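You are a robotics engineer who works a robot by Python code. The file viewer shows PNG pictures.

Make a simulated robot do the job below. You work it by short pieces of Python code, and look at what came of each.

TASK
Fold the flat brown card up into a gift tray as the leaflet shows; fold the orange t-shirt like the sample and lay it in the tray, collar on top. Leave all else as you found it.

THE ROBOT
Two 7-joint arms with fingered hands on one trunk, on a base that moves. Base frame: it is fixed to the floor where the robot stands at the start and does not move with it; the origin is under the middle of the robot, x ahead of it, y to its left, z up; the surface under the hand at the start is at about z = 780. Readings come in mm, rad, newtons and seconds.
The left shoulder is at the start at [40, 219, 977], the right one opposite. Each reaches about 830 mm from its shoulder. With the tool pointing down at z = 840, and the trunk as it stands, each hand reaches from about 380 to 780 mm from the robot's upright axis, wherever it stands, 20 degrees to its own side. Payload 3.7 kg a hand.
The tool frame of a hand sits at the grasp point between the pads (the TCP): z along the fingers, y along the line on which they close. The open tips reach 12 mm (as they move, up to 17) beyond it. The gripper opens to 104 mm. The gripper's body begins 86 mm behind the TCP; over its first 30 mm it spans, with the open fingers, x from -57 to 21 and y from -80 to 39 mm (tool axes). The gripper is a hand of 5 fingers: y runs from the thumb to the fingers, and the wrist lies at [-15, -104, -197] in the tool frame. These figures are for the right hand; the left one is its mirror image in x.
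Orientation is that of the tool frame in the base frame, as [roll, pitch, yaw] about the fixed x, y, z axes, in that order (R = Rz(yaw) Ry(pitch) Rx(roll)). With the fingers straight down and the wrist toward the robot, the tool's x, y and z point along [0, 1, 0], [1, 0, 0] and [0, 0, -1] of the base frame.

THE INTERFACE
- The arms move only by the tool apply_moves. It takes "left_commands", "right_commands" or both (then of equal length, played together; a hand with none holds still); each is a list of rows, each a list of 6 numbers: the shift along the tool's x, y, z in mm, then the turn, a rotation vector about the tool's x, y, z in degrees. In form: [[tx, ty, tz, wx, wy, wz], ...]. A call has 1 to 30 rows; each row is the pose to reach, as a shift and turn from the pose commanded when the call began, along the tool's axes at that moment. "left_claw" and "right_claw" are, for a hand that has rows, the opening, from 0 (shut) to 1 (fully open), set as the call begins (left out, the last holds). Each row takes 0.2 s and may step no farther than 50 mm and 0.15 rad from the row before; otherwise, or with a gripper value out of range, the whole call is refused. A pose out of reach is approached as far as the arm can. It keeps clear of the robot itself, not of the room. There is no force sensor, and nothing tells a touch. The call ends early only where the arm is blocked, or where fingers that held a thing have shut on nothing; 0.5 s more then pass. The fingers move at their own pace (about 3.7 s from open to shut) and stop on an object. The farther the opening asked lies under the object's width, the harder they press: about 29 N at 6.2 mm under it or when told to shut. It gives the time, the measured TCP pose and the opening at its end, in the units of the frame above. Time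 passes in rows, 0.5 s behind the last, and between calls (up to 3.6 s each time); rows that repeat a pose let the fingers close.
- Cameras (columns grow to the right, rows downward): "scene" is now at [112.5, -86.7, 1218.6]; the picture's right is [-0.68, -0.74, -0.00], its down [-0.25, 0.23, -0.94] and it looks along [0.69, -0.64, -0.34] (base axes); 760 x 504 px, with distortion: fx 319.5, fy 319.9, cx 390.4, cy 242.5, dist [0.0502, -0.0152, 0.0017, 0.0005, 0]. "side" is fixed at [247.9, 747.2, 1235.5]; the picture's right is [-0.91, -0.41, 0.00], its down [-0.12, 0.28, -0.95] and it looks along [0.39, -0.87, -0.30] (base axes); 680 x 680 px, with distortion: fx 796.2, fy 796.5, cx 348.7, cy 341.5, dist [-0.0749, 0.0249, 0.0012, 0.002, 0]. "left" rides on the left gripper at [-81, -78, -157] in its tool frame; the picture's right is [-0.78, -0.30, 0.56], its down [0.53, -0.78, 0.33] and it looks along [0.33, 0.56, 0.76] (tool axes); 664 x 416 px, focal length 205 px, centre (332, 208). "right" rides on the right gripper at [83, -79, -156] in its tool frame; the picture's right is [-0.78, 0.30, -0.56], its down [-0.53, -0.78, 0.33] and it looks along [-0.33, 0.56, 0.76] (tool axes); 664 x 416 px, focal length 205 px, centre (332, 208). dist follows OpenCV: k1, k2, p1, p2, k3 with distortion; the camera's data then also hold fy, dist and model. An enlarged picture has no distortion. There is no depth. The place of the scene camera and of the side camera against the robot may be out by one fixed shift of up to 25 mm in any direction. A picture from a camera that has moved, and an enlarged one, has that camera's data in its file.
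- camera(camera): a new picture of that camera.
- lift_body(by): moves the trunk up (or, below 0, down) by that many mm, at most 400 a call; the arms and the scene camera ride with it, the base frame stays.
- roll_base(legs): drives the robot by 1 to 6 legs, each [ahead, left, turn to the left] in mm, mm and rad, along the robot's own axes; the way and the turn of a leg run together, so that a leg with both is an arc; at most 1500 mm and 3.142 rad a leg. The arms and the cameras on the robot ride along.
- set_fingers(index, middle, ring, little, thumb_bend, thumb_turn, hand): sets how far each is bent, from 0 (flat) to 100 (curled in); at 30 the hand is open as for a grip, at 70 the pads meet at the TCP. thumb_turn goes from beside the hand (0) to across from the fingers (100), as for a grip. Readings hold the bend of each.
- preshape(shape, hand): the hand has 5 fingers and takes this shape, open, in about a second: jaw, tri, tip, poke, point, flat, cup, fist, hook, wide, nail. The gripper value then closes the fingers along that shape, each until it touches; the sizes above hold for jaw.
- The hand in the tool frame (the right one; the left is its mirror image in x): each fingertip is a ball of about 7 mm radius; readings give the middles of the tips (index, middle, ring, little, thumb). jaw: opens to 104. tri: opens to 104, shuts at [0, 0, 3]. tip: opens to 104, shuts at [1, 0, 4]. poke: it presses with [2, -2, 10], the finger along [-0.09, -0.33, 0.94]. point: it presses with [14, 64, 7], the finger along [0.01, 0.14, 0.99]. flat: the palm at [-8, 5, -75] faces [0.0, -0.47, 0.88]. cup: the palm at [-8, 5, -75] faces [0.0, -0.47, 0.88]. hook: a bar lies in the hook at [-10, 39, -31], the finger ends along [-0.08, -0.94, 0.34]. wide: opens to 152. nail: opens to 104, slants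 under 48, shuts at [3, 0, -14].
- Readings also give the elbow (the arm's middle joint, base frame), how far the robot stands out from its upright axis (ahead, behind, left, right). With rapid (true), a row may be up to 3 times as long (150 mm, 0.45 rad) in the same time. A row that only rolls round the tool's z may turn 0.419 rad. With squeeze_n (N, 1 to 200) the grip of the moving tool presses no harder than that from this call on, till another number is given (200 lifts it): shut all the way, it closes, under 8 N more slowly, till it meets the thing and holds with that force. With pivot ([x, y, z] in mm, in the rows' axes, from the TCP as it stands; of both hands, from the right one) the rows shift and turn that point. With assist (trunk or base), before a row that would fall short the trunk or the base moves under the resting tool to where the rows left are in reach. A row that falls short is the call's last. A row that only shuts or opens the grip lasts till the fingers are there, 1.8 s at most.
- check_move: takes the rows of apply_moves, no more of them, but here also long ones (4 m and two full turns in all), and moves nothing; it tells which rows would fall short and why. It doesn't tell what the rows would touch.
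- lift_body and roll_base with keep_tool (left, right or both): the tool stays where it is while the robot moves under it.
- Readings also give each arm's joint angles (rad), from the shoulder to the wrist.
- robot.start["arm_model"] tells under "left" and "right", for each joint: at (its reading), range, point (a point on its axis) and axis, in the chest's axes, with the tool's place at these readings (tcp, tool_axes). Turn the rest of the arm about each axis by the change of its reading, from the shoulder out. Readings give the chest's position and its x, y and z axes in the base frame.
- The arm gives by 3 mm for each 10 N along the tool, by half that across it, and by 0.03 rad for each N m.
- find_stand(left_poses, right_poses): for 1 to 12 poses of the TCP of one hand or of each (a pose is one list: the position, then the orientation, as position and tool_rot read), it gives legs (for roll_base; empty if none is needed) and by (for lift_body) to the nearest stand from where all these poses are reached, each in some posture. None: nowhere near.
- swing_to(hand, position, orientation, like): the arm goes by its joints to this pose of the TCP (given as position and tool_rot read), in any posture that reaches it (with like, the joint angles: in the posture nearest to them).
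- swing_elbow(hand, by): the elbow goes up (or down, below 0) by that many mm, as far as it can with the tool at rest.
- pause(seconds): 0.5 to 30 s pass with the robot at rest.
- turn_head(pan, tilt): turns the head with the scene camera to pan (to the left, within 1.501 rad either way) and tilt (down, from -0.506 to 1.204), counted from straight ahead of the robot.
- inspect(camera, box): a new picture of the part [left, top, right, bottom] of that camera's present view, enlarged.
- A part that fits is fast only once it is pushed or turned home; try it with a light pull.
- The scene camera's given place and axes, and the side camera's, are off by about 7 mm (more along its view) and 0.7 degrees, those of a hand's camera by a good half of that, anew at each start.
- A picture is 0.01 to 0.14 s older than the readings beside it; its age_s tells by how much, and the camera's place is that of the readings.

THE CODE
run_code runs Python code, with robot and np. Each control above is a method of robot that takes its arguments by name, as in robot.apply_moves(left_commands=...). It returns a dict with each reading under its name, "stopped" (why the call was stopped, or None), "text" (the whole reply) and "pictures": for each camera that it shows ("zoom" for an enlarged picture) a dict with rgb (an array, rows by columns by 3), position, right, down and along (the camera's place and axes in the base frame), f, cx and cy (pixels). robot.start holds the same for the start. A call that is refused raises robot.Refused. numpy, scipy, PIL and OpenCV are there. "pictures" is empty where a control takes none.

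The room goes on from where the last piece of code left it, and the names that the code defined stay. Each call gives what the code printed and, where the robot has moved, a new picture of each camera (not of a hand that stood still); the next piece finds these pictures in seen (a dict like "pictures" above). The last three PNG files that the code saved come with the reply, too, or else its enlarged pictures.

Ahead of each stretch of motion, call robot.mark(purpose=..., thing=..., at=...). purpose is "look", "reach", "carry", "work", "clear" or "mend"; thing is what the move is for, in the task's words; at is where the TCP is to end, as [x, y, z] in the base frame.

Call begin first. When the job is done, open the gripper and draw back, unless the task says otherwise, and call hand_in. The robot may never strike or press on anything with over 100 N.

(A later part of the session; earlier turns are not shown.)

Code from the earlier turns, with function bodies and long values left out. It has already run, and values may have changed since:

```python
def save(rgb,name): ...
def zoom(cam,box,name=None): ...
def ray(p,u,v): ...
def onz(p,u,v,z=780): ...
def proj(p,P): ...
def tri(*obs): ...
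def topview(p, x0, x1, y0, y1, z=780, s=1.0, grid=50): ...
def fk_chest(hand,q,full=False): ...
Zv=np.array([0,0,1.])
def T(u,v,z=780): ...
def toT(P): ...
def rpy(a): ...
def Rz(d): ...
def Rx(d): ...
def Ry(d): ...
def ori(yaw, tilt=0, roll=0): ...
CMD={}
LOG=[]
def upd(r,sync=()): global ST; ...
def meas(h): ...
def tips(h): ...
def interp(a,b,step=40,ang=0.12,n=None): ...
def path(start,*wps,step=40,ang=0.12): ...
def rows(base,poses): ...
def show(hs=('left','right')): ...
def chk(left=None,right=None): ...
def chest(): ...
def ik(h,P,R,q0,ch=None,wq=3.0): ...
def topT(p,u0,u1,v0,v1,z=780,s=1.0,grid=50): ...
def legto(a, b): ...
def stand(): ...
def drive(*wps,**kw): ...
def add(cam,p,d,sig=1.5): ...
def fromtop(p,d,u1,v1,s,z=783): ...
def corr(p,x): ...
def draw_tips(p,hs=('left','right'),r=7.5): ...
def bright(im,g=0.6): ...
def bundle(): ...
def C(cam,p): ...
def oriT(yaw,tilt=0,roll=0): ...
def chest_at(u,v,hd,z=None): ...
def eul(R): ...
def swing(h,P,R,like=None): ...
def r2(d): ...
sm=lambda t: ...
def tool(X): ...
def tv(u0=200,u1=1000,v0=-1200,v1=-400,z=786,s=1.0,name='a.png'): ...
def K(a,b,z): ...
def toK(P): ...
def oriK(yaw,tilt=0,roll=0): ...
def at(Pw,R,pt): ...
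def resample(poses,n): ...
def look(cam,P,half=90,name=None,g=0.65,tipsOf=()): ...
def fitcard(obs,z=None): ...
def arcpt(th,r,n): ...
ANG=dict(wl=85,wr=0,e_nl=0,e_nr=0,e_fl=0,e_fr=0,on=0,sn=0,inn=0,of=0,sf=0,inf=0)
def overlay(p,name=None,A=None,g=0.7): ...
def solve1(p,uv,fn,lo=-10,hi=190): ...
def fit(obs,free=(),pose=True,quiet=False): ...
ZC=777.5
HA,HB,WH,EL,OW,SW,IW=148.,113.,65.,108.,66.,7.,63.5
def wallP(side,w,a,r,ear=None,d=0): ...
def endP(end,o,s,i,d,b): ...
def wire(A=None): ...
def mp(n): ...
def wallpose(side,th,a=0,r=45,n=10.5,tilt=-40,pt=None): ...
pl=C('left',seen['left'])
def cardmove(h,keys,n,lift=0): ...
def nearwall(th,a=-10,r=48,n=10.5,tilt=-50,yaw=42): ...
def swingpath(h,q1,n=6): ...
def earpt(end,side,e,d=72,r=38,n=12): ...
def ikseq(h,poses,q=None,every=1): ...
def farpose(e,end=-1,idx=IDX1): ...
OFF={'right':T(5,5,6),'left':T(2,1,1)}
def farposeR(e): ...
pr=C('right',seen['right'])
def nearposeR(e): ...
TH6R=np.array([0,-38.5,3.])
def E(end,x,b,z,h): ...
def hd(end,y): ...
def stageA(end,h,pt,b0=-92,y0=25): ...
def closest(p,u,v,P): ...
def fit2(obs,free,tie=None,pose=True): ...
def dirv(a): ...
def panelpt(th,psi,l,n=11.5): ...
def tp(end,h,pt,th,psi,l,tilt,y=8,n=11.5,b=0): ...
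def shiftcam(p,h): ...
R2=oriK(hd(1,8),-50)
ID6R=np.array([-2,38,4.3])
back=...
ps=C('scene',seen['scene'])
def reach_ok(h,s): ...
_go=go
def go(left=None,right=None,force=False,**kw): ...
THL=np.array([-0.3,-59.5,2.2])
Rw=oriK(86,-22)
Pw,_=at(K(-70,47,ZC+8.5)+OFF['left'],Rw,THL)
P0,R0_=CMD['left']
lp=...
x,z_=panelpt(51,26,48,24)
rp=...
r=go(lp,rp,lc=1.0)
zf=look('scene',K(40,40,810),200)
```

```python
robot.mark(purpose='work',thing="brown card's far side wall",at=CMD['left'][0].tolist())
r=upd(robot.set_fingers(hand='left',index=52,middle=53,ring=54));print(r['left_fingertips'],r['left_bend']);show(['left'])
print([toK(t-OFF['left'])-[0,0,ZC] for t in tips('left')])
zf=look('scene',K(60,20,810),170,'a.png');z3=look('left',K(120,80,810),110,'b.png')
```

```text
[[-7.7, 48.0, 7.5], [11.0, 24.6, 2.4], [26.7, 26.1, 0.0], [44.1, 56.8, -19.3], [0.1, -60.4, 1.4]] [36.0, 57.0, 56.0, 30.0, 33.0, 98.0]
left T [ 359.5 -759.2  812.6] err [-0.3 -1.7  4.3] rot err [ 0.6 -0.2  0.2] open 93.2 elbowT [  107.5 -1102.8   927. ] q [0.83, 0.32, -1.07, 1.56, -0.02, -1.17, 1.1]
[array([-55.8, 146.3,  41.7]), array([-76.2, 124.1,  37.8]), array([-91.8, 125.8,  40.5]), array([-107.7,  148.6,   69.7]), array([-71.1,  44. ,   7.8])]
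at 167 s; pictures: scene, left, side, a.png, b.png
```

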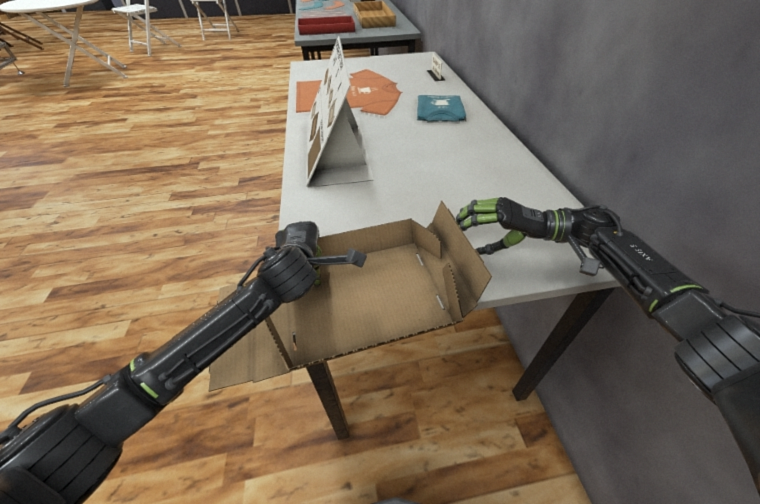

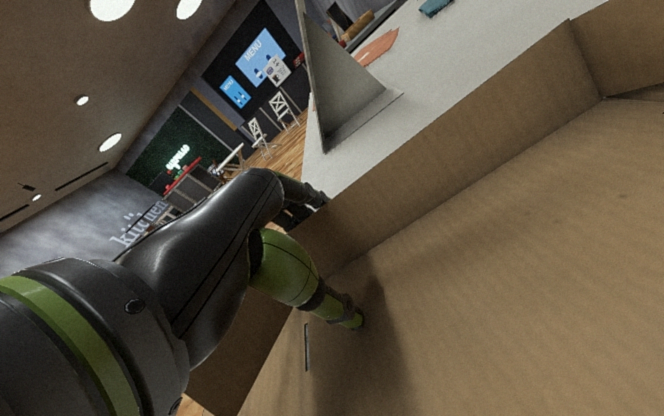

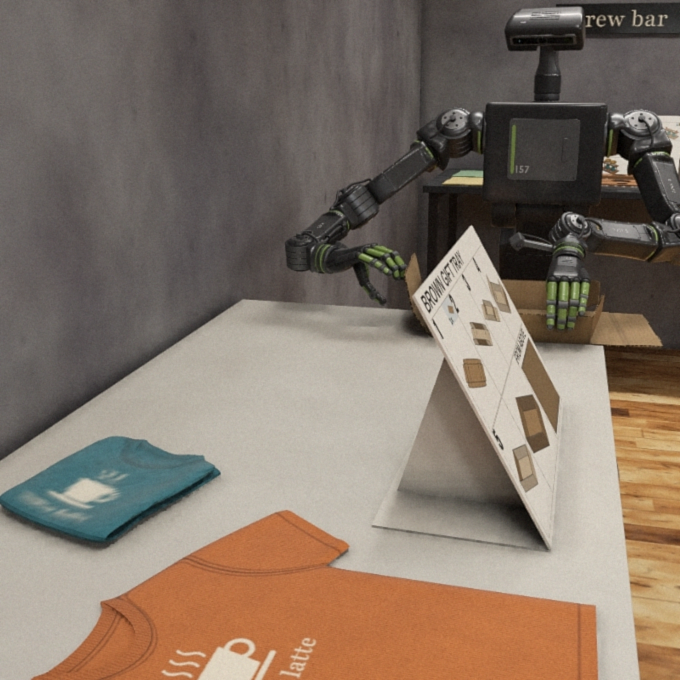

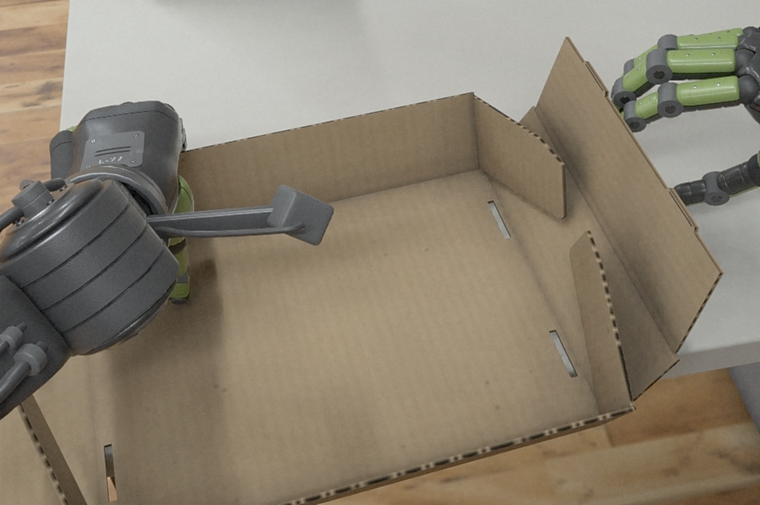

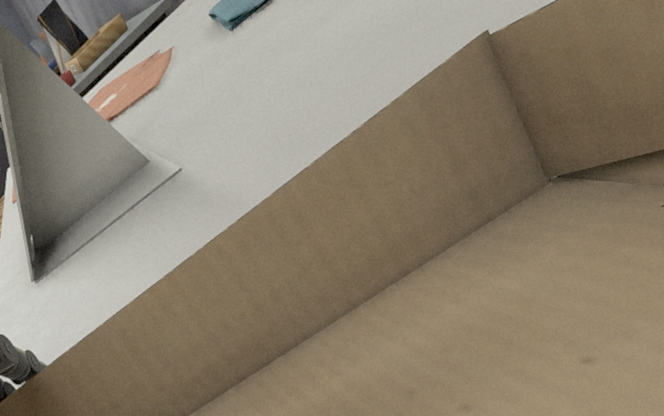

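```python
ps=C('scene',seen['scene']);ANG.update(wl=78)
fit2([(zf,'WC_fr',634,408),(zf,'OC_fr',679,360),(zf,'IC_fr',722,273),(zf,'IC_fl',568,37),(zf,'OC_fl',533,106),(zf,'S_fr',563,353),(zf,'S_fl',499,219),(zf,'WC_fl',472,93),(zf,'ET_fr',588,231),(zf,'ET_fl',563,164),(zf,'EB_fl',564,218),(ps,'IC_nr',209,390),(ps,'S_nr',295,343),(ps,'WC_nr',290,371),(z3,'WC_fl',487,31),(z3,'BC_fl',551,179)],['wl','wr','e_fl','e_fr','of','sf'],{'inf':'sf'})
print([toK(t-OFF['left'])-[0,0,ZC] for t in tips('left')]);overlay(zf,'a.png');z4=look('side',K(-70,130,820),60,'b.png')
```

```text
card [ 447.1 -863.8] 4.8 {'wl': 69.6, 'wr': 65.9, 'e_fl': 78.2, 'e_fr': 84.2, 'of': 56.3, 'sf': 11.0} res [3.4 1.2 0.2 1.7 1.9 2.2 2.9 4.6 1.8 0.6 1.6 1.3 5.1 3.2 5.8 7.8]
[array([-68.6, 157.4,  41.7]), array([-89.3, 135.5,  37.8]), array([-104.9,  137.5,   40.5]), array([-120.4,  160.5,   69.7]), array([-85.6,  55.4,   7.8])]
at 167 s; pictures: a.png, b.png
```

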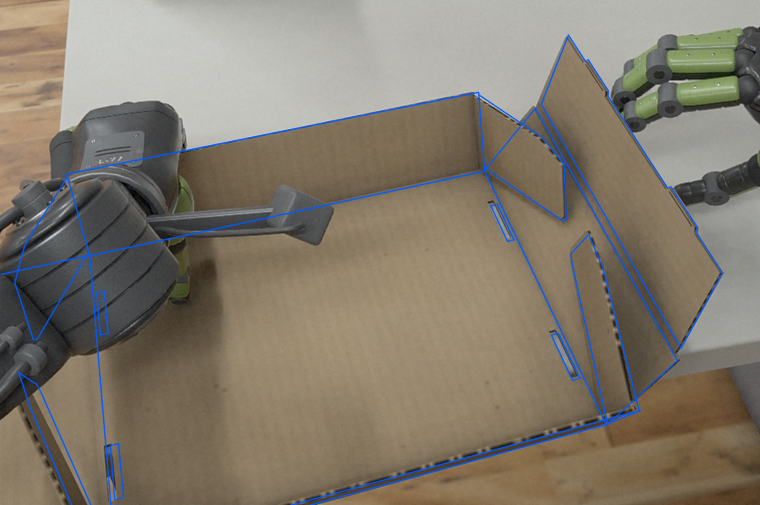

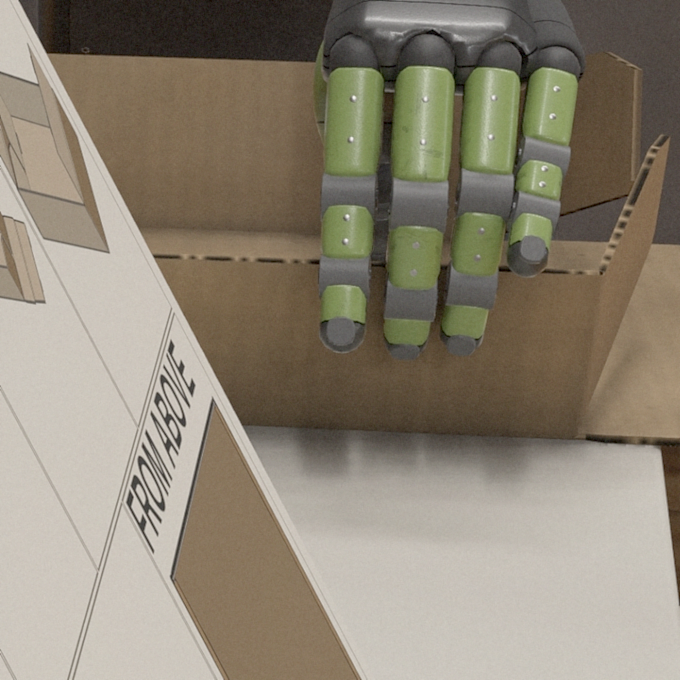

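```python
def wall_angle(p,bot,top,z0,H=65):
    B=[onz(p,*uv,z0) for uv in bot];d=B[1]-B[0];d/=np.linalg.norm(d);n=np.cross(Zv,d)
    if n@(B[0]-K(0,0,ZC))<0:n=-n
    out=[]
    for uv in top:
        o,rr=ray(p,*uv);N=np.cross(rr,d);N/=np.linalg.norm(N)
        ws=np.arange(40,120,0.25);e=[abs((B[0]+H*(np.cos(np.radians(w))*n+np.sin(np.radians(w))*Zv)-o)@N) for w in ws];out.append((ws[int(np.argmin(e))],round(min(e),1)))
    return out,[toK(b) for b in B]
for H in(62,63.5,65): print(H,wall_angle(z3,[(551,179),(200,410)],[(487,31),(50,363)],ZC+4,H))
print(robot.check_move(left_commands=[[0,0,0,0,0,0]])['text'])
z5=look('left',K(-85,55,785),40,'a.png',tipsOf=['left'])
```

```text
62 ([(np.float64(49.0), np.float64(0.0)), (np.float64(60.5), np.float64(1.4))], [array([150.6, 112.8, 781.5]), array([ -7.1, 110.7, 781.5])])
63.5 ([(np.float64(43.25), np.float64(0.0)), (np.float64(63.75), np.float64(0.0))], [array([150.6, 112.8, 781.5]), array([ -7.1, 110.7, 781.5])])
65 ([(np.float64(80.25), np.float64(0.0)), (np.float64(73.25), np.float64(0.0))], [array([150.6, 112.8, 781.5]), array([ -7.1, 110.7, 781.5])])
every row is in reach
left fingertips at the last pose, as now bent (base frame): [[479.0, -641.0, 822.0], [464.0, -667.0, 816.0], [449.0, -669.0, 819.0], [428.0, -651.0, 848.0], [488.0, -743.0, 785.0]]
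at 167 s; pictures: scene, side, a.png
```

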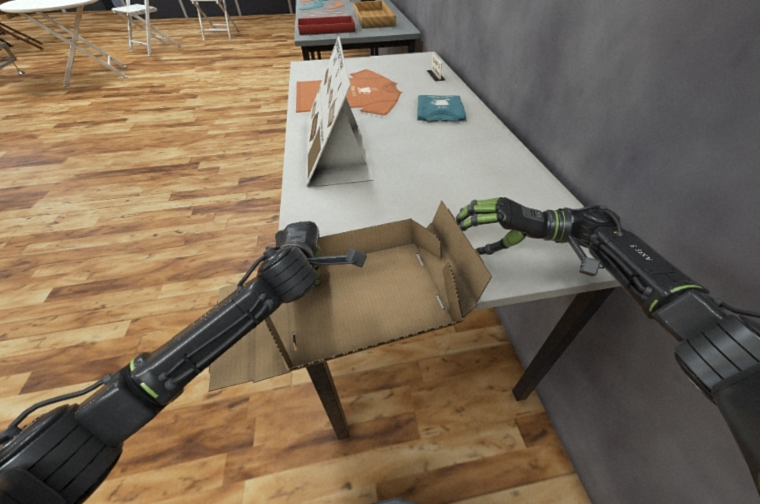

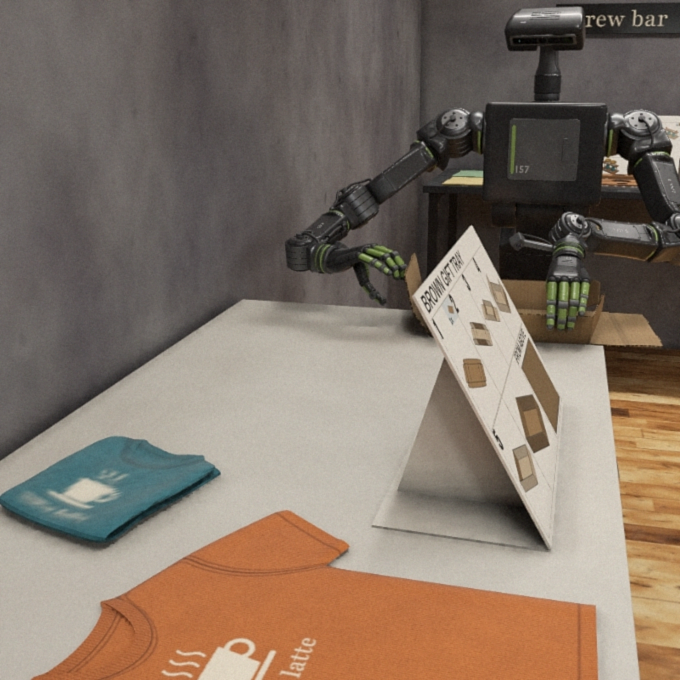

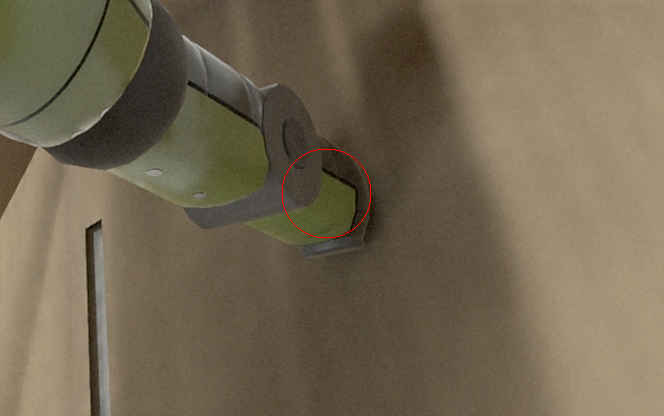

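```python
Rw=oriK(90,-28);Pw=K(-75,114,ZC+30)+OFF['left']
lp=path(CMD['left'],(CMD['left'][0]+[0,0,7],None,7),(Pw,Rw,4),ang=0.03)
lp+=[lp[-1]]*max(0,16-len(lp))
robot.mark(purpose='work',thing="brown card's far side wall",at=Pw.tolist())
r=go(lp,lc=0.0,squeeze_n=200);print(r['left_fingertips'],r['left_bend'])
print([toK(t-OFF['left'])-[0,0,ZC] for t in tips('left')])
zf=look('scene',K(60,20,810),170,'a.png');z4=look('side',K(-70,130,820),80,'b.png')
```

```text
left T [ 364.6 -757.2  813.3] err [-0.1 -1.6  1.8] rot err [ 0.4 -0.   0. ] open 16.8 elbowT [  123.7 -1109.5   913.9] q [0.78, 0.27, -1.09, 1.54, -0.23, -1.22, 1.23]
[[-5.8, 10.7, 2.6], [11.6, 7.0, 2.0], [26.7, 22.5, 0.1], [43.2, 54.7, -18.9], [-0.8, -13.0, 1.0]] [68.0, 71.0, 59.0, 33.0, 62.0, 100.0]
[array([-69.5, 123.1,  34.5]), array([-86.9, 119.5,  33.3]), array([-102. ,  132.4,   42.1]), array([-118.5,  152.1,   73.9]), array([-74.5, 101.3,  24.9])]
at 171 s; pictures: scene, left, side, a.png, b.png
```

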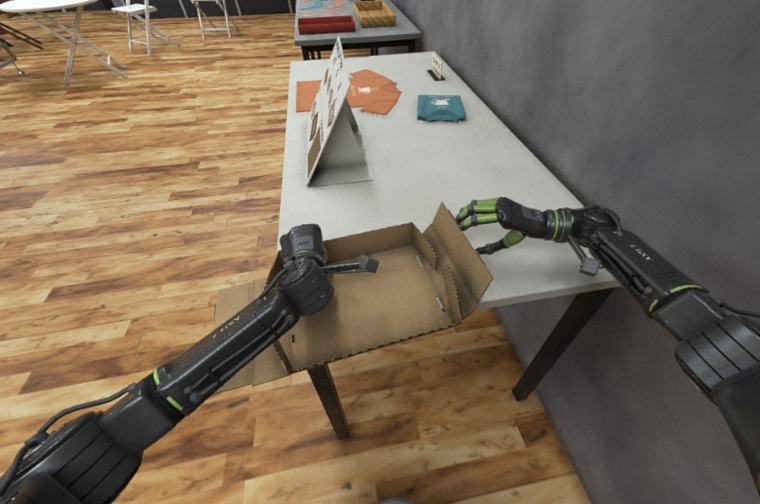

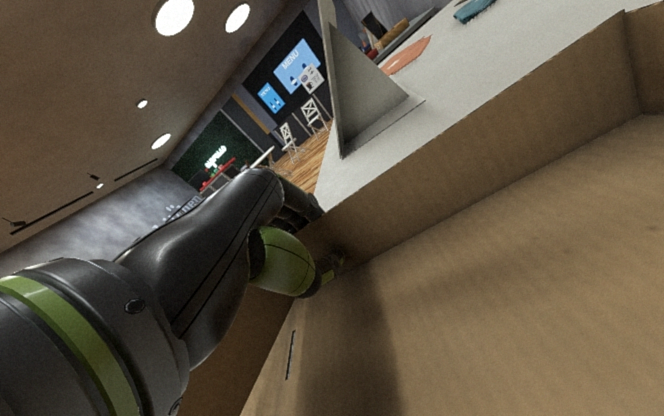

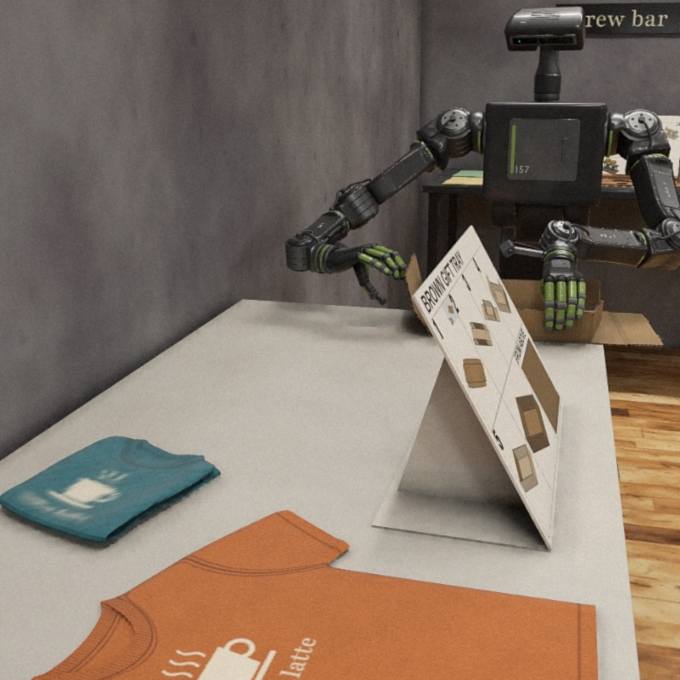

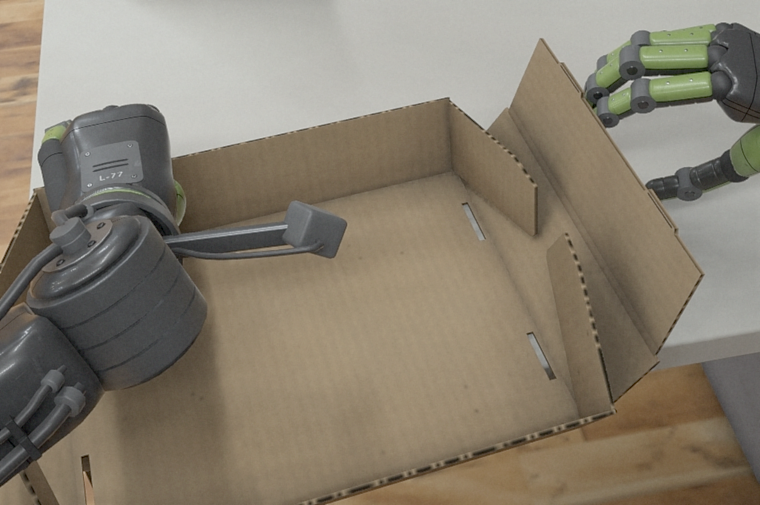

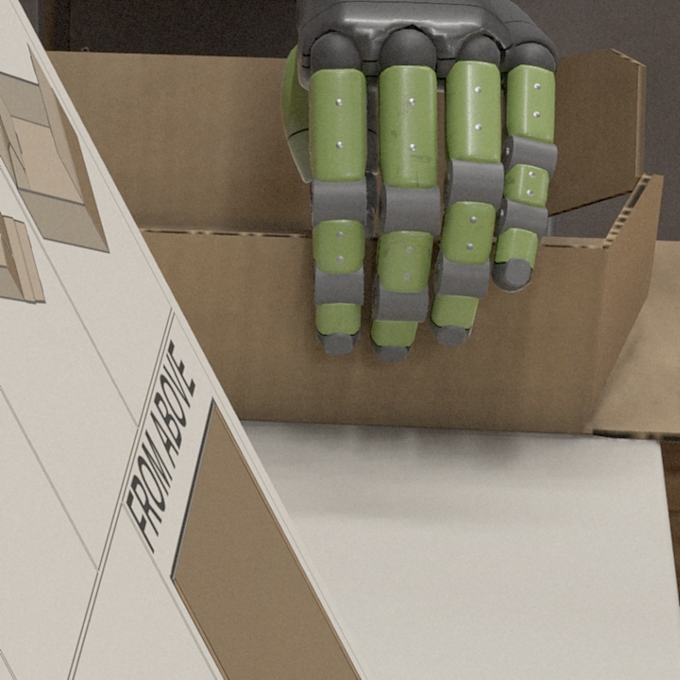

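```python
ps=C('scene',robot.camera(camera='scene')['pictures']['scene'])
save(bright(ps['rgb'],0.8),'a0')
zf=look('scene',K(20,0,ZC+40),half=210,name='a1')
pl=C('left',robot.camera(camera='left')['pictures']['left']);pr=C('right',robot.camera(camera='right')['pictures']['right'])
save(np.vstack([bright(pl['rgb'],0.7),bright(pr['rgb'],0.7)]),'a2')
print(zf['rgb'].shape, zf['f'])
```

```text
Traceback (most recent call last):
  File "code98", line 2, in <module>
    save(bright(ps['rgb'],0.8),'a0')
    ~~~~^^^^^^^^^^^^^^^^^^^^^^^^^^^^
  File "code3", line 5, in save
    Image.fromarray(np.asarray(rgb).astype(np.uint8)).save(name)
    ~~~~~~~~~~~~~~~~~~~~~~~~~~~~~~~~~~~~~~~~~~~~~~~~~~~~~~^^^^^^
ValueError: unknown file extension:
at 172 s; pictures: none, as the robot has not moved
```

```python
ps=C('scene',robot.camera(camera='scene')['pictures']['scene'])
save(bright(ps['rgb'],0.8),'a0.png')
zf=look('scene',K(20,0,ZC+40),half=210,name='a1.png')
pl=C('left',robot.camera(camera='left')['pictures']['left']);pr=C('right',robot.camera(camera='right')['pictures']['right'])
save(np.vstack([bright(pl['rgb'],0.7),bright(pr['rgb'],0.7)]),'a2.png')
print(zf['rgb'].shape, zf['f'])
```

```text
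(505, 760, 3) 778.0
at 172 s; pictures: a0.png, a1.png, a2.png
```

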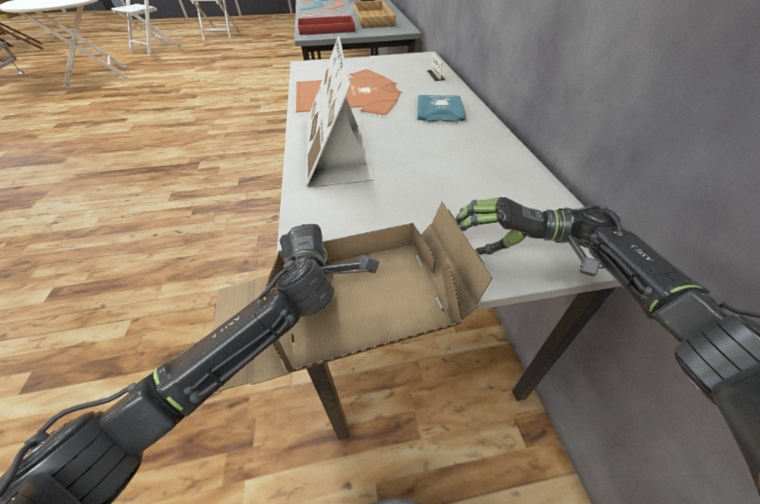

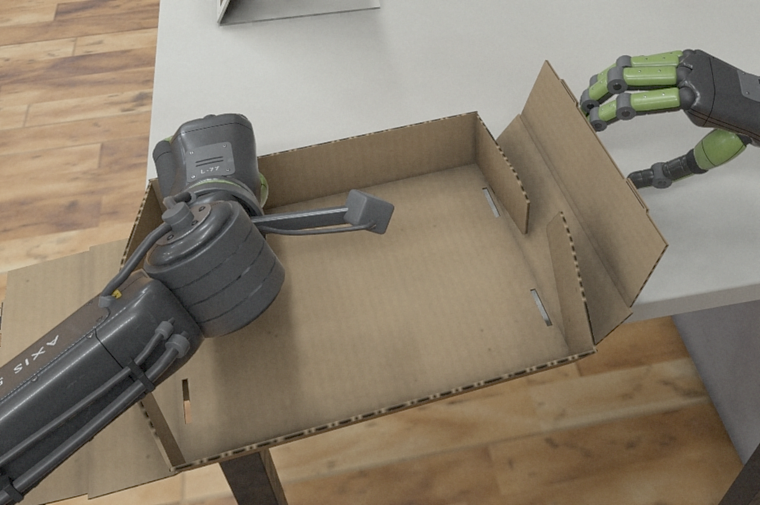

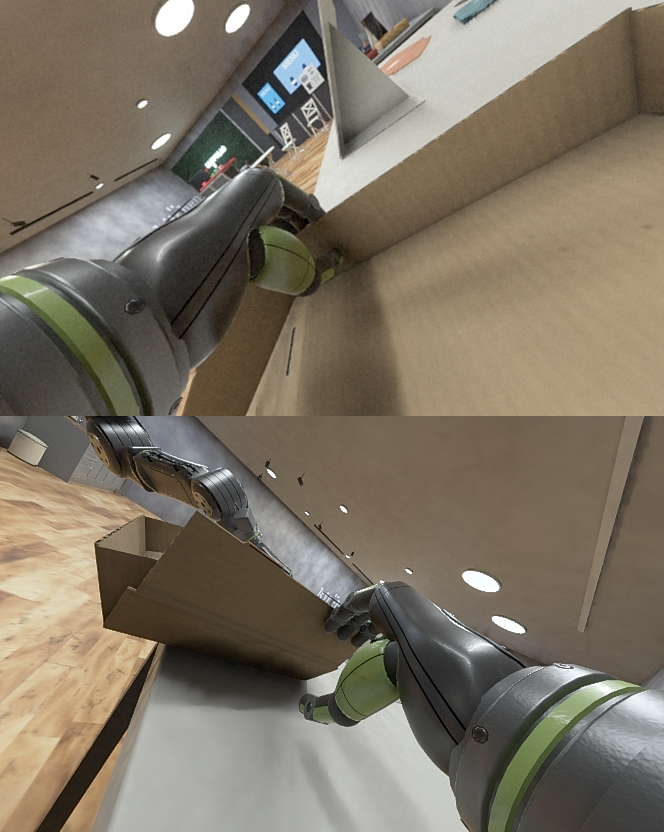

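```python
obs=[(zf,'S_fl',491,202),(zf,'S_fr',541,307),(zf,'S_nr',186,402),(zf,'WC_fl',476,111),(zf,'WC_fr',595,350),(zf,'OC_fr',632,312),(zf,'IC_fr',667,245),(zf,'IC_fl',546,60),(zf,'ET_fr',561,212),(zf,'EB_fl',526,233),(zf,'ET_fl',528,203),(zf,'WC_nr',174,470),(zf,'WC_nl',150,180),(zf,'BC_fl',476,163),(zf,'OC_fl',520,114)]
fit2(obs,['wl','wr','e_fl','e_fr','of','sf'],{'inf':'sf'})
overlay(zf,'a1.png')
z2=look('scene',K(150,0,ZC+40),half=130,name='a2.png',tipsOf=('right',))
print([np.round(toK(p),0) for p in tips('left')])
print([np.round(toK(p),0) for p in tips('right')])
```

```text
card [ 442.9 -866.2] 5.3 {'wl': 86.1, 'wr': 66.2, 'e_fl': 85.7, 'e_fr': 82.5, 'of': 51.1, 'sf': 13.7} res [1.6 1.1 2.7 1.5 2.6 0.3 0.6 0.9 0.2 1.7 1.6 1.6 1.2 1.3 1.7]
[array([-62., 126., 816.]), array([-79., 123., 815.]), array([-94., 136., 824.]), array([-111.,  156.,  855.]), array([-67., 105., 806.])]
[array([218.,  35., 883.]), array([224.,  50., 884.]), array([234.,  65., 886.]), array([247.,  73., 895.]), array([266.,  18., 824.])]
at 172 s; pictures: a1.png, a2.png
```

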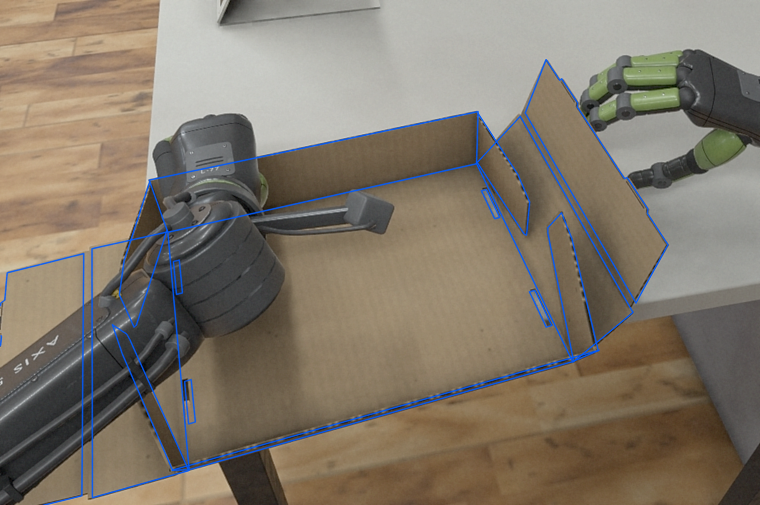

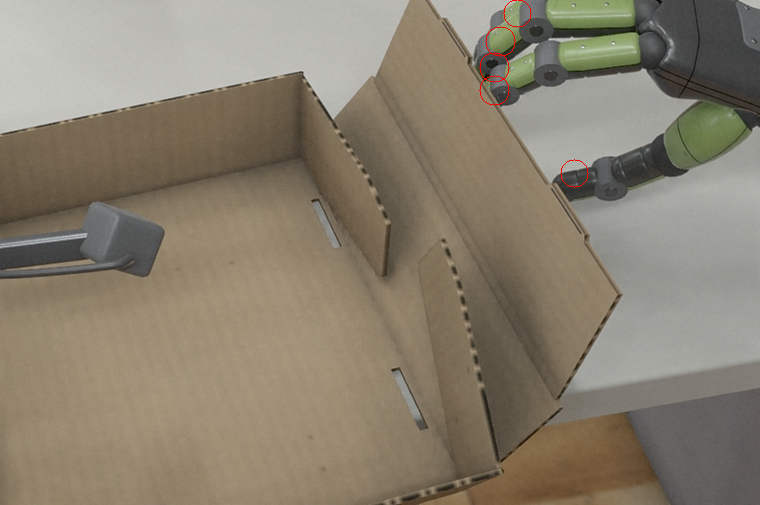

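```python
def fp(end,h,pt,x,z,tau,b=45,y=8): return at(E(end,x,b,z,h),oriK(hd(end,y),-tau),pt)
keys=[(66,103,50,24),(48,114,50,20),(28,121,50,15),(6,123,50,11),(-13,120,50,8),(-27,115,48,8)]
wps=[fp(1,'right',ID6R,x,z,t,45,y)+(12,) for x,z,t,y in keys]
R_=path(CMD['right'],*wps)
PL,RL=CMD['left']
RL2=RL@Rx(-5)
L_=interp((PL,RL),(PL,RL2),40,0.025)
print(len(R_),len(L_))
L_=L_+[L_[-1]]*(len(R_)-len(L_))
print(reach_ok('right',R_),reach_ok('left',L_))
robot.mark(purpose='work',thing='right end wall of the card',at=[float(v) for v in R_[-1][0]])
r=go(L_,R_,squeeze_n=200)
z2=look('scene',K(90,0,ZC+40),half=170,name='a1.png',tipsOf=('right',))
```

```text
11 4
True True
left T [ 364.7 -756.7  813.2] err [-0.1 -1.1  1.7] rot err [1.1 0.  0.3] open 4.4 elbowT [  121.5 -1116.3   908. ] q [0.75, 0.28, -1.1, 1.55, -0.34, -1.19, 1.28]
right T [ 591.8 -807.2  873.4] err [ 0.1 -0.8  0.3] rot err [0.1 0.1 0. ] open 61.9 elbowT [  779.6 -1091.5   983. ] q [0.98, 0.54, -0.76, 0.65, -0.75, 1.55, 1.43]
at 174 s; pictures: scene, right, left, side, a1.png
```

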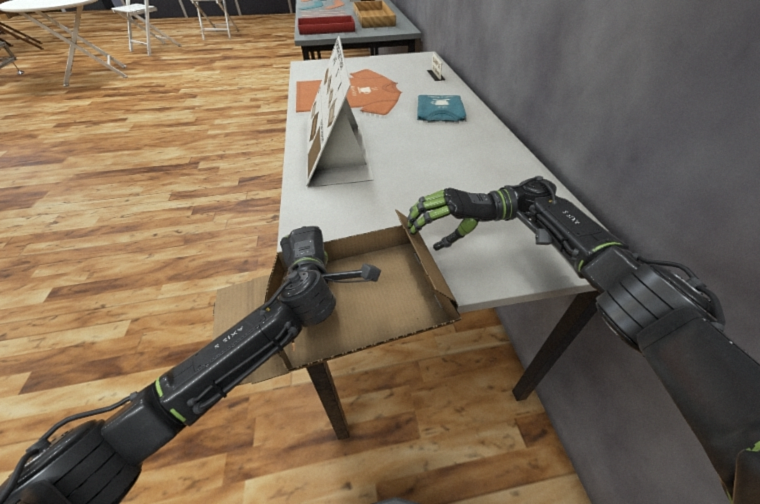

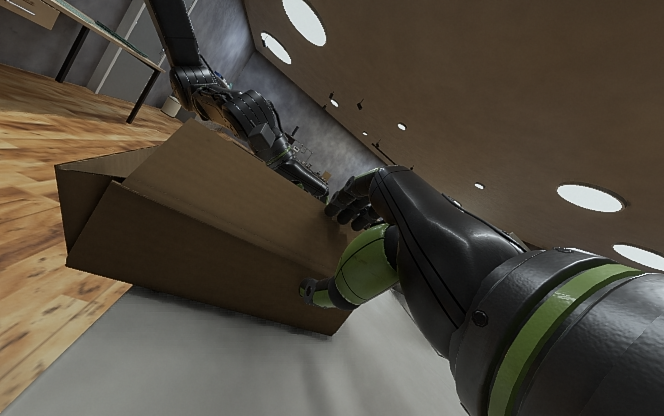

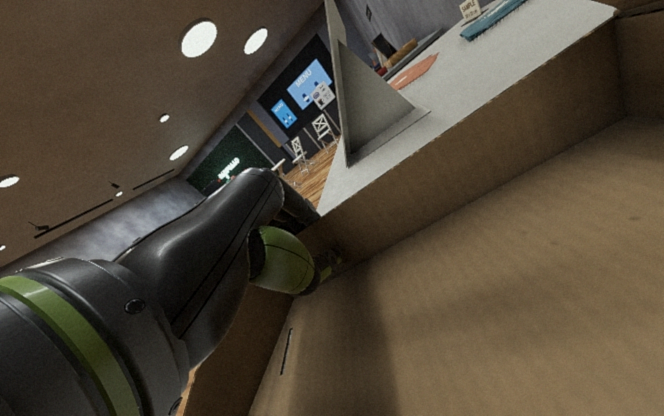

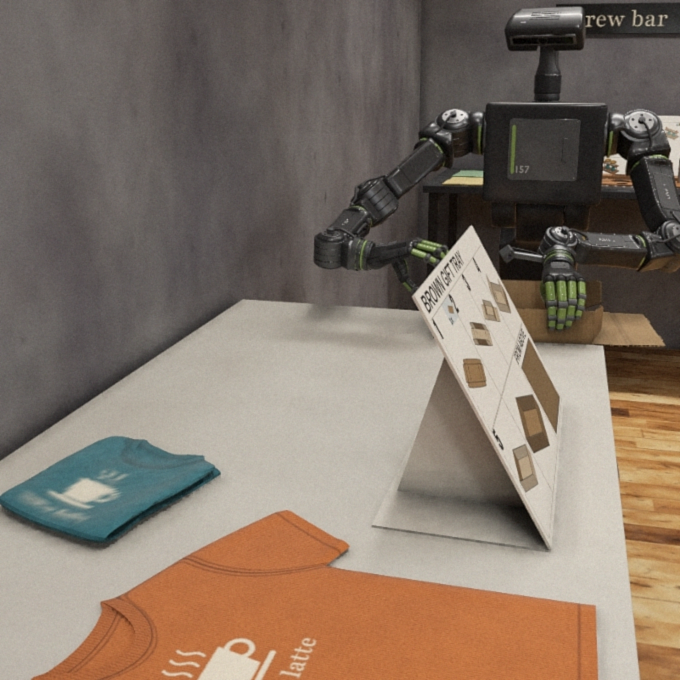

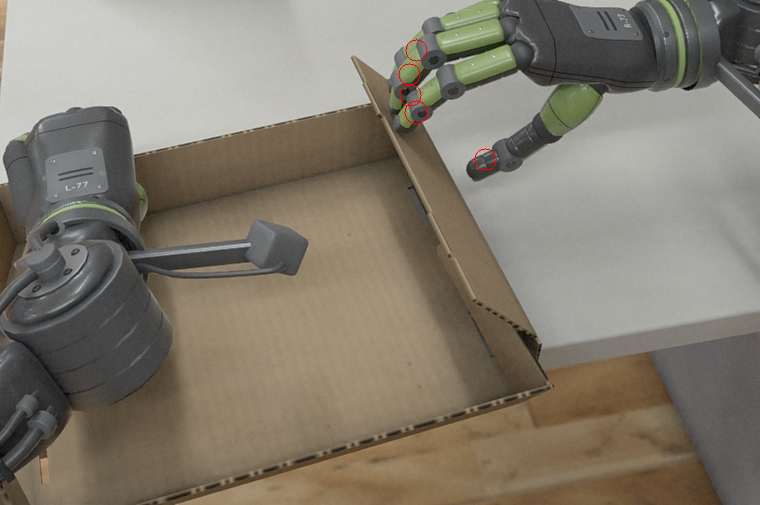

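```python
z3=look('left',K(140,-20,ZC+50),half=150,name='a3.png',g=0.5)
zf=look('scene',K(20,0,ZC+40),half=210,name='a2.png')
obs=[(z2,'WC_fr',552,387),(z2,'OC_fr',542,345),(z2,'IC_fr',474,300),(z2,'IC_fl',353,56),(z2,'BC_fl',396,155),(z2,'S_nr',44,466)]
fit2(obs,['wr','of','sf'],{'inf':'sf'})
overlay(z2,'a1.png')
print([np.round(toK(p),0) for p in tips('left')])
print([np.round(toK(p),0) for p in tips('right')])
print([j['range'] for j in robot.start['arm_model']['right']['joints']] if 'joints' in robot.start['arm_model']['right'] else robot.start['arm_model']['right'])
```

```text
card [ 438.9 -865.7] 6.5 {'wr': 67.7, 'of': 86.6, 'sf': 22.3} res [0.6 0.1 1.7 1.3 2.5 2.1]
[array([-59., 123., 815.]), array([-73., 122., 813.]), array([-89., 124., 818.]), array([-104.,  133.,  836.]), array([-63., 111., 808.])]
[array([129.,  39., 899.]), array([132.,  56., 900.]), array([137.,  73., 903.]), array([146.,  85., 911.]), array([182.,  37., 842.])]
{'at': [0.63338, 2.02196, -0.40806, 2.07624, 1.80694, -0.99972, 0.34872], 'range': [[-1.15192, 2.96706], [-0.40143, 2.56563], [-2.56563, 2.56563], [0.03491, 2.51327], [-2.86234, 2.86234], [-2.00713, 2.00713], [-3.00197, 3.00197]], 'point': [[39.3, -148.7, 0.9], [39.3, -217.2, 1.1], [14.7, -302.8, 34.6], [-23.7, -505.9, 118.1], [70.7, -496.6, 131.8], [261.3, -440.0, 142.5], [294.9, -440.2, 98.9]], 'axis': [[0.0, -1.0, 0.002], [-0.8055, -0.0012, -0.5925], [-0.2583, -0.8993, 0.353], [-0.1699, 0.402, 0.8998], [0.9572, 0.2845, 0.0536], [0.2677, -0.9402, 0.2105], [0.6101, -0.0037, -0.7923]], 'slides': [False, False, False, False, False, False, False], 'tcp': [367.8, -425.8, -53.7], 'tool_axes': [[0.0032, 1.0, -0.0021], [0.9999, -0.0032, 0.0105], [0.0105, -0.0022, -0.9999]]}
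at 174 s; pictures: a3.png, a2.png, a1.png
```

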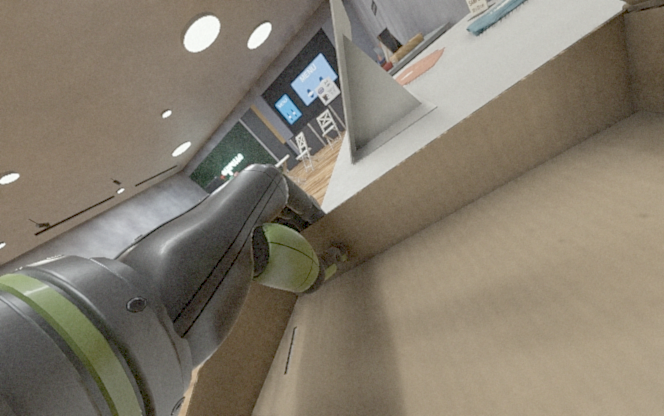

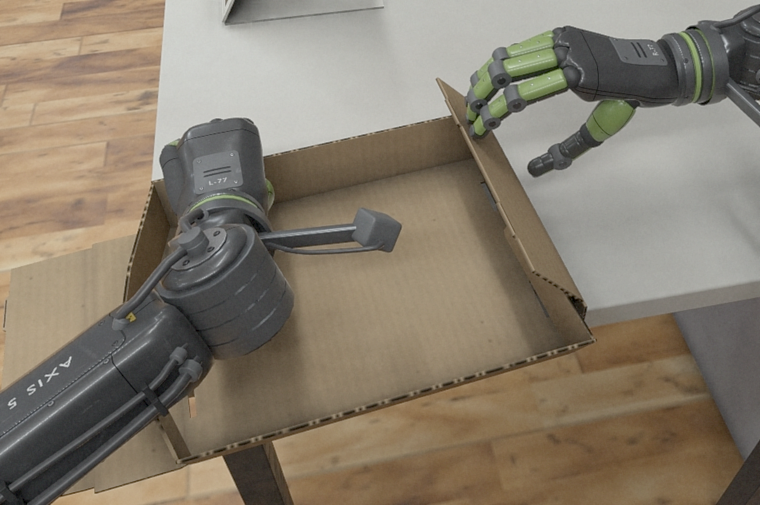

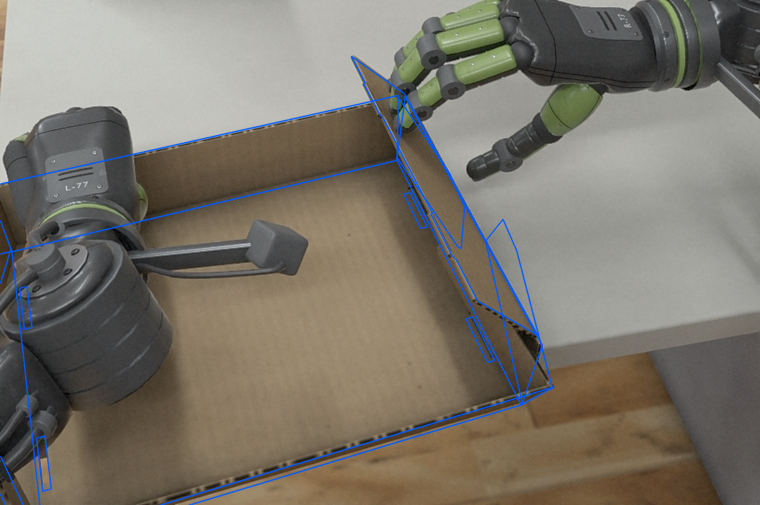

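```python
wps=[]
for psi,tau in[(55,46),(67,41),(79,35),(90,29)]:
    x,z=panelpt(90,psi,48)
    wps.append(fp(1,'right',ID6R,x,z,tau,45,8)+(8,))
R_=path(CMD['right'],*wps)
print(len(R_))
robot.mark(purpose='work',thing='inner wall of the right end',at=[float(v) for v in R_[-1][0]])
r=go(None,R_)
z2=look('scene',K(90,0,ZC+40),half=170,name='a1.png',tipsOf=('right',))
```

```text
5
right T [ 568.6 -806.4  853.9] err [ 1.1 -0.2  2.6] rot err [ 0.4 -0.5 -0.2] open 61.5 elbowT [  791.3 -1089.3   999. ] q [1.03, 0.58, -0.92, 0.9, -0.97, 1.36, 1.62]
at 176 s; pictures: scene, right, side, a1.png
```

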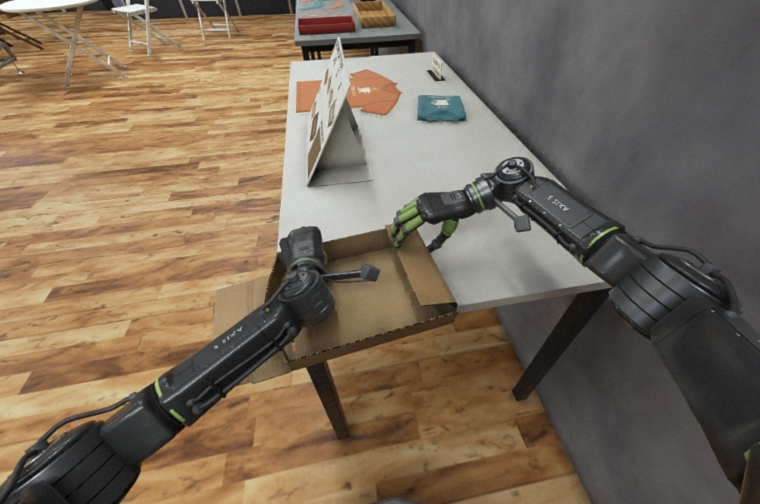

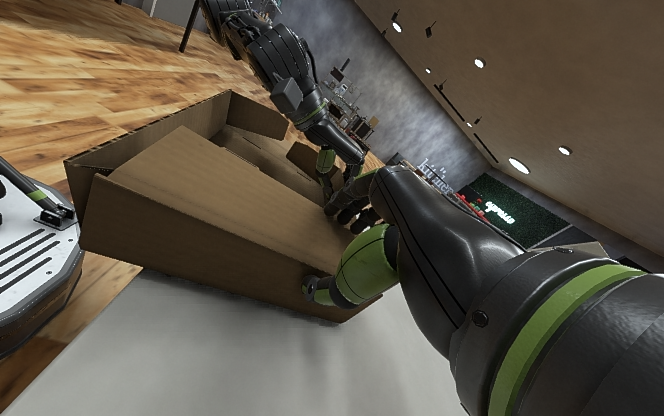

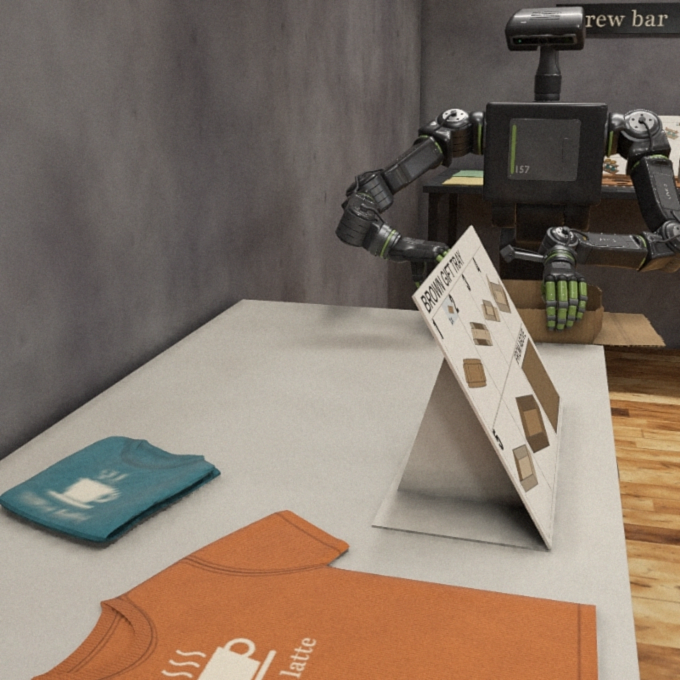

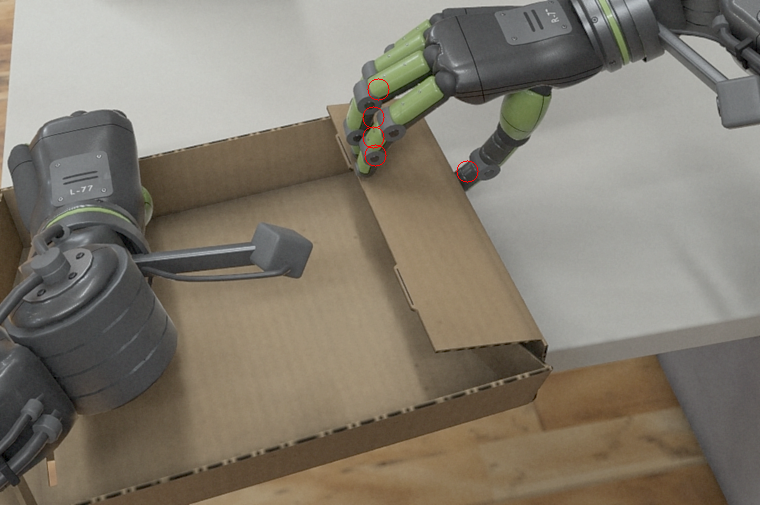

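```python
obs=[(z2,'WC_fr',551,368),(z2,'BC_fr',535,400),(z2,'OC_fr',546,344),(z2,'IC_fr',436,351),(z2,'IC_fl',328,106),(z2,'S_nr',52,473)]
fit2(obs,['wr','of','sf'],{'inf':'sf'})
z3=look('scene',K(120,-85,ZC+50),half=60,name='a2.png',g=0.5)
z4=look('right',K(130,-95,ZC+50),half=70,name='a3.png',g=0.5)
ANG['e_fr']=105
overlay(z3,'a1.png',g=0.5)
print([np.round(toK(p-OFF['right']),0) for p in tips('right')])
```

```text
card [ 438.3 -866.4] 7.6 {'wr': 77.4, 'of': 88.1, 'sf': 40.5} res [1.8 4.9 0.6 2.  4.6 2. ]
[array([ 95.,  36., 862.]), array([ 99.,  52., 863.]), array([105.,  68., 865.]), array([114.,  81., 877.]), array([162.,  32., 828.])]
at 176 s; pictures: a2.png, a3.png, a1.png
```

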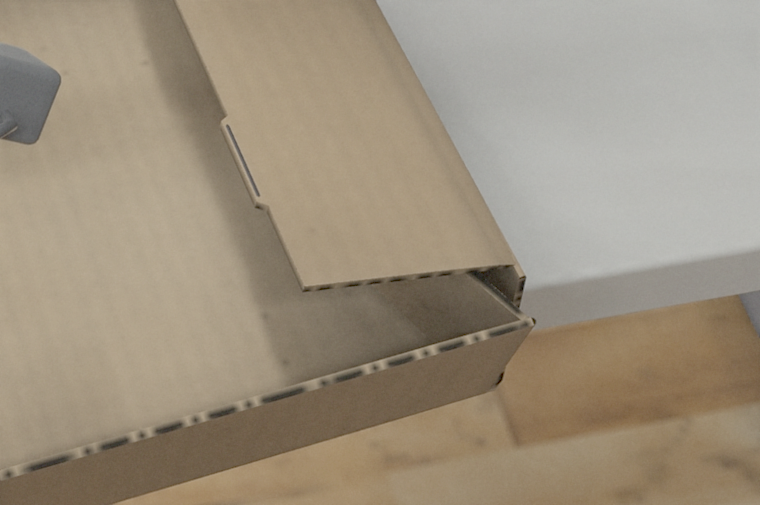

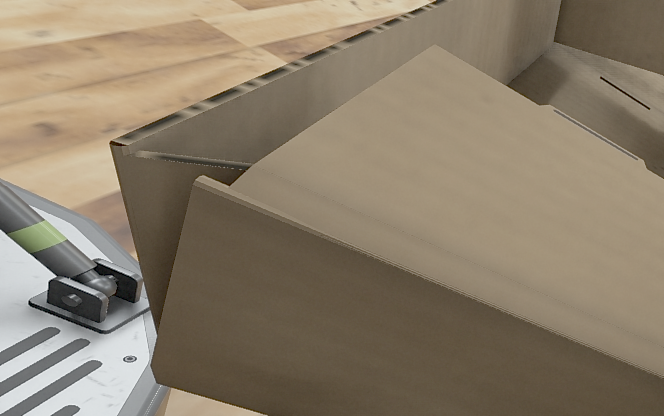

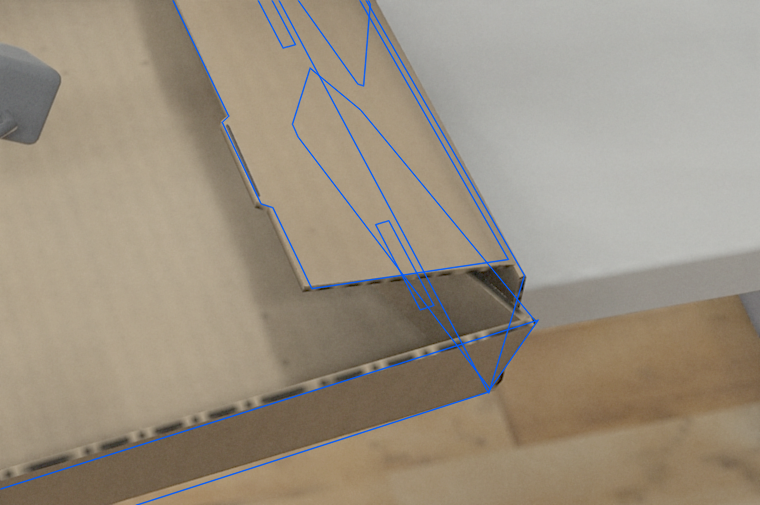

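```python
zf=look('scene',K(0,-20,ZC+40),half=165,name='a1.png')
overlay(zf,'a2.png')
```

```text
at 176 s; pictures: a1.png, a2.png
```

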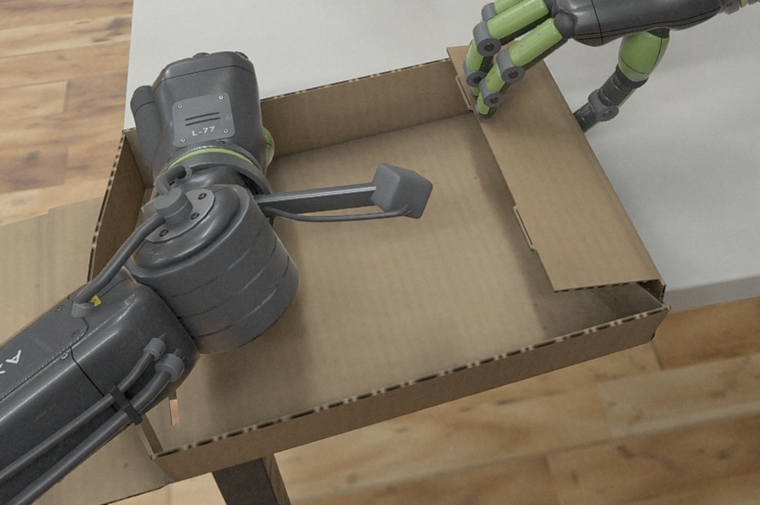

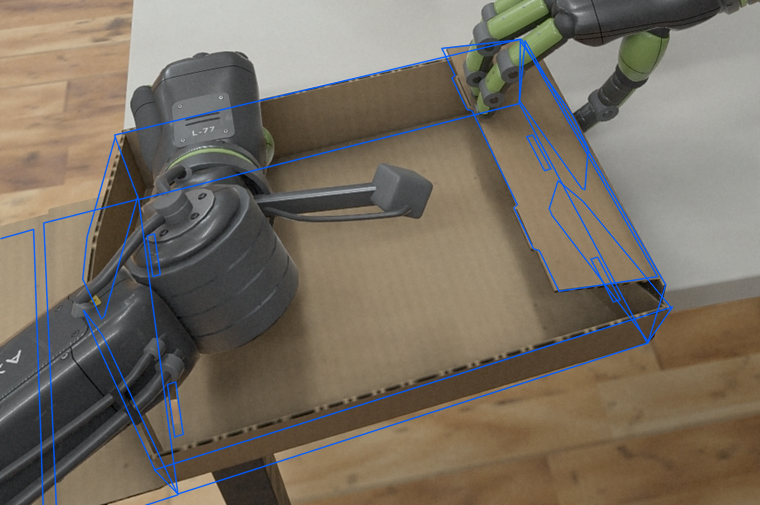

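```python
obs=[(zf,'WC_nr',154,456),(zf,'BC_nr',172,483),(zf,'WC_fr',669,308),(zf,'BC_fr',652,341),(zf,'WC_nl',122,131),(zf,'IC_fl',446,48),(zf,'IC_fr',555,291),(zf,'OC_fr',664,286)]
fit2(obs,['wl','wr','of','sf'],{'inf':'sf'})
wps=[]
for psi,tau in[(103,24),(114,19),(124,15)]:
    x,z=panelpt(90,psi,47)
    wps.append(fp(1,'right',ID6R,x,z,tau,42,8)+(6,))
R_=path(CMD['right'],*wps)
print(len(R_))
robot.mark(purpose='work',thing='inner wall of the right end',at=[float(v) for v in R_[-1][0]])
r=go(None,R_)
zf=look('scene',K(0,-20,ZC+40),half=165,name='a1.png')
z3=look('scene',K(120,-60,ZC+40),half=70,name='a2.png',g=0.5)
```

```text
card [ 440.6 -861.7] 6.1 {'wl': 92.0, 'wr': 76.7, 'of': 88.7, 'sf': 41.6} res [1.2 2.3 1.5 3.6 0.3 0.2 0.3 1.4]
6
right T [ 570.9 -806.4  837.2] err [-2.8 -0.4  6.8] rot err [-0.8 -0.8 -0.3] open 63.4 elbowT [  794.  -1084.8  1012.8] q [1.1, 0.6, -1.04, 1.0, -1.13, 1.29, 1.75]
at 178 s; pictures: scene, right, side, a1.png, a2.png
```

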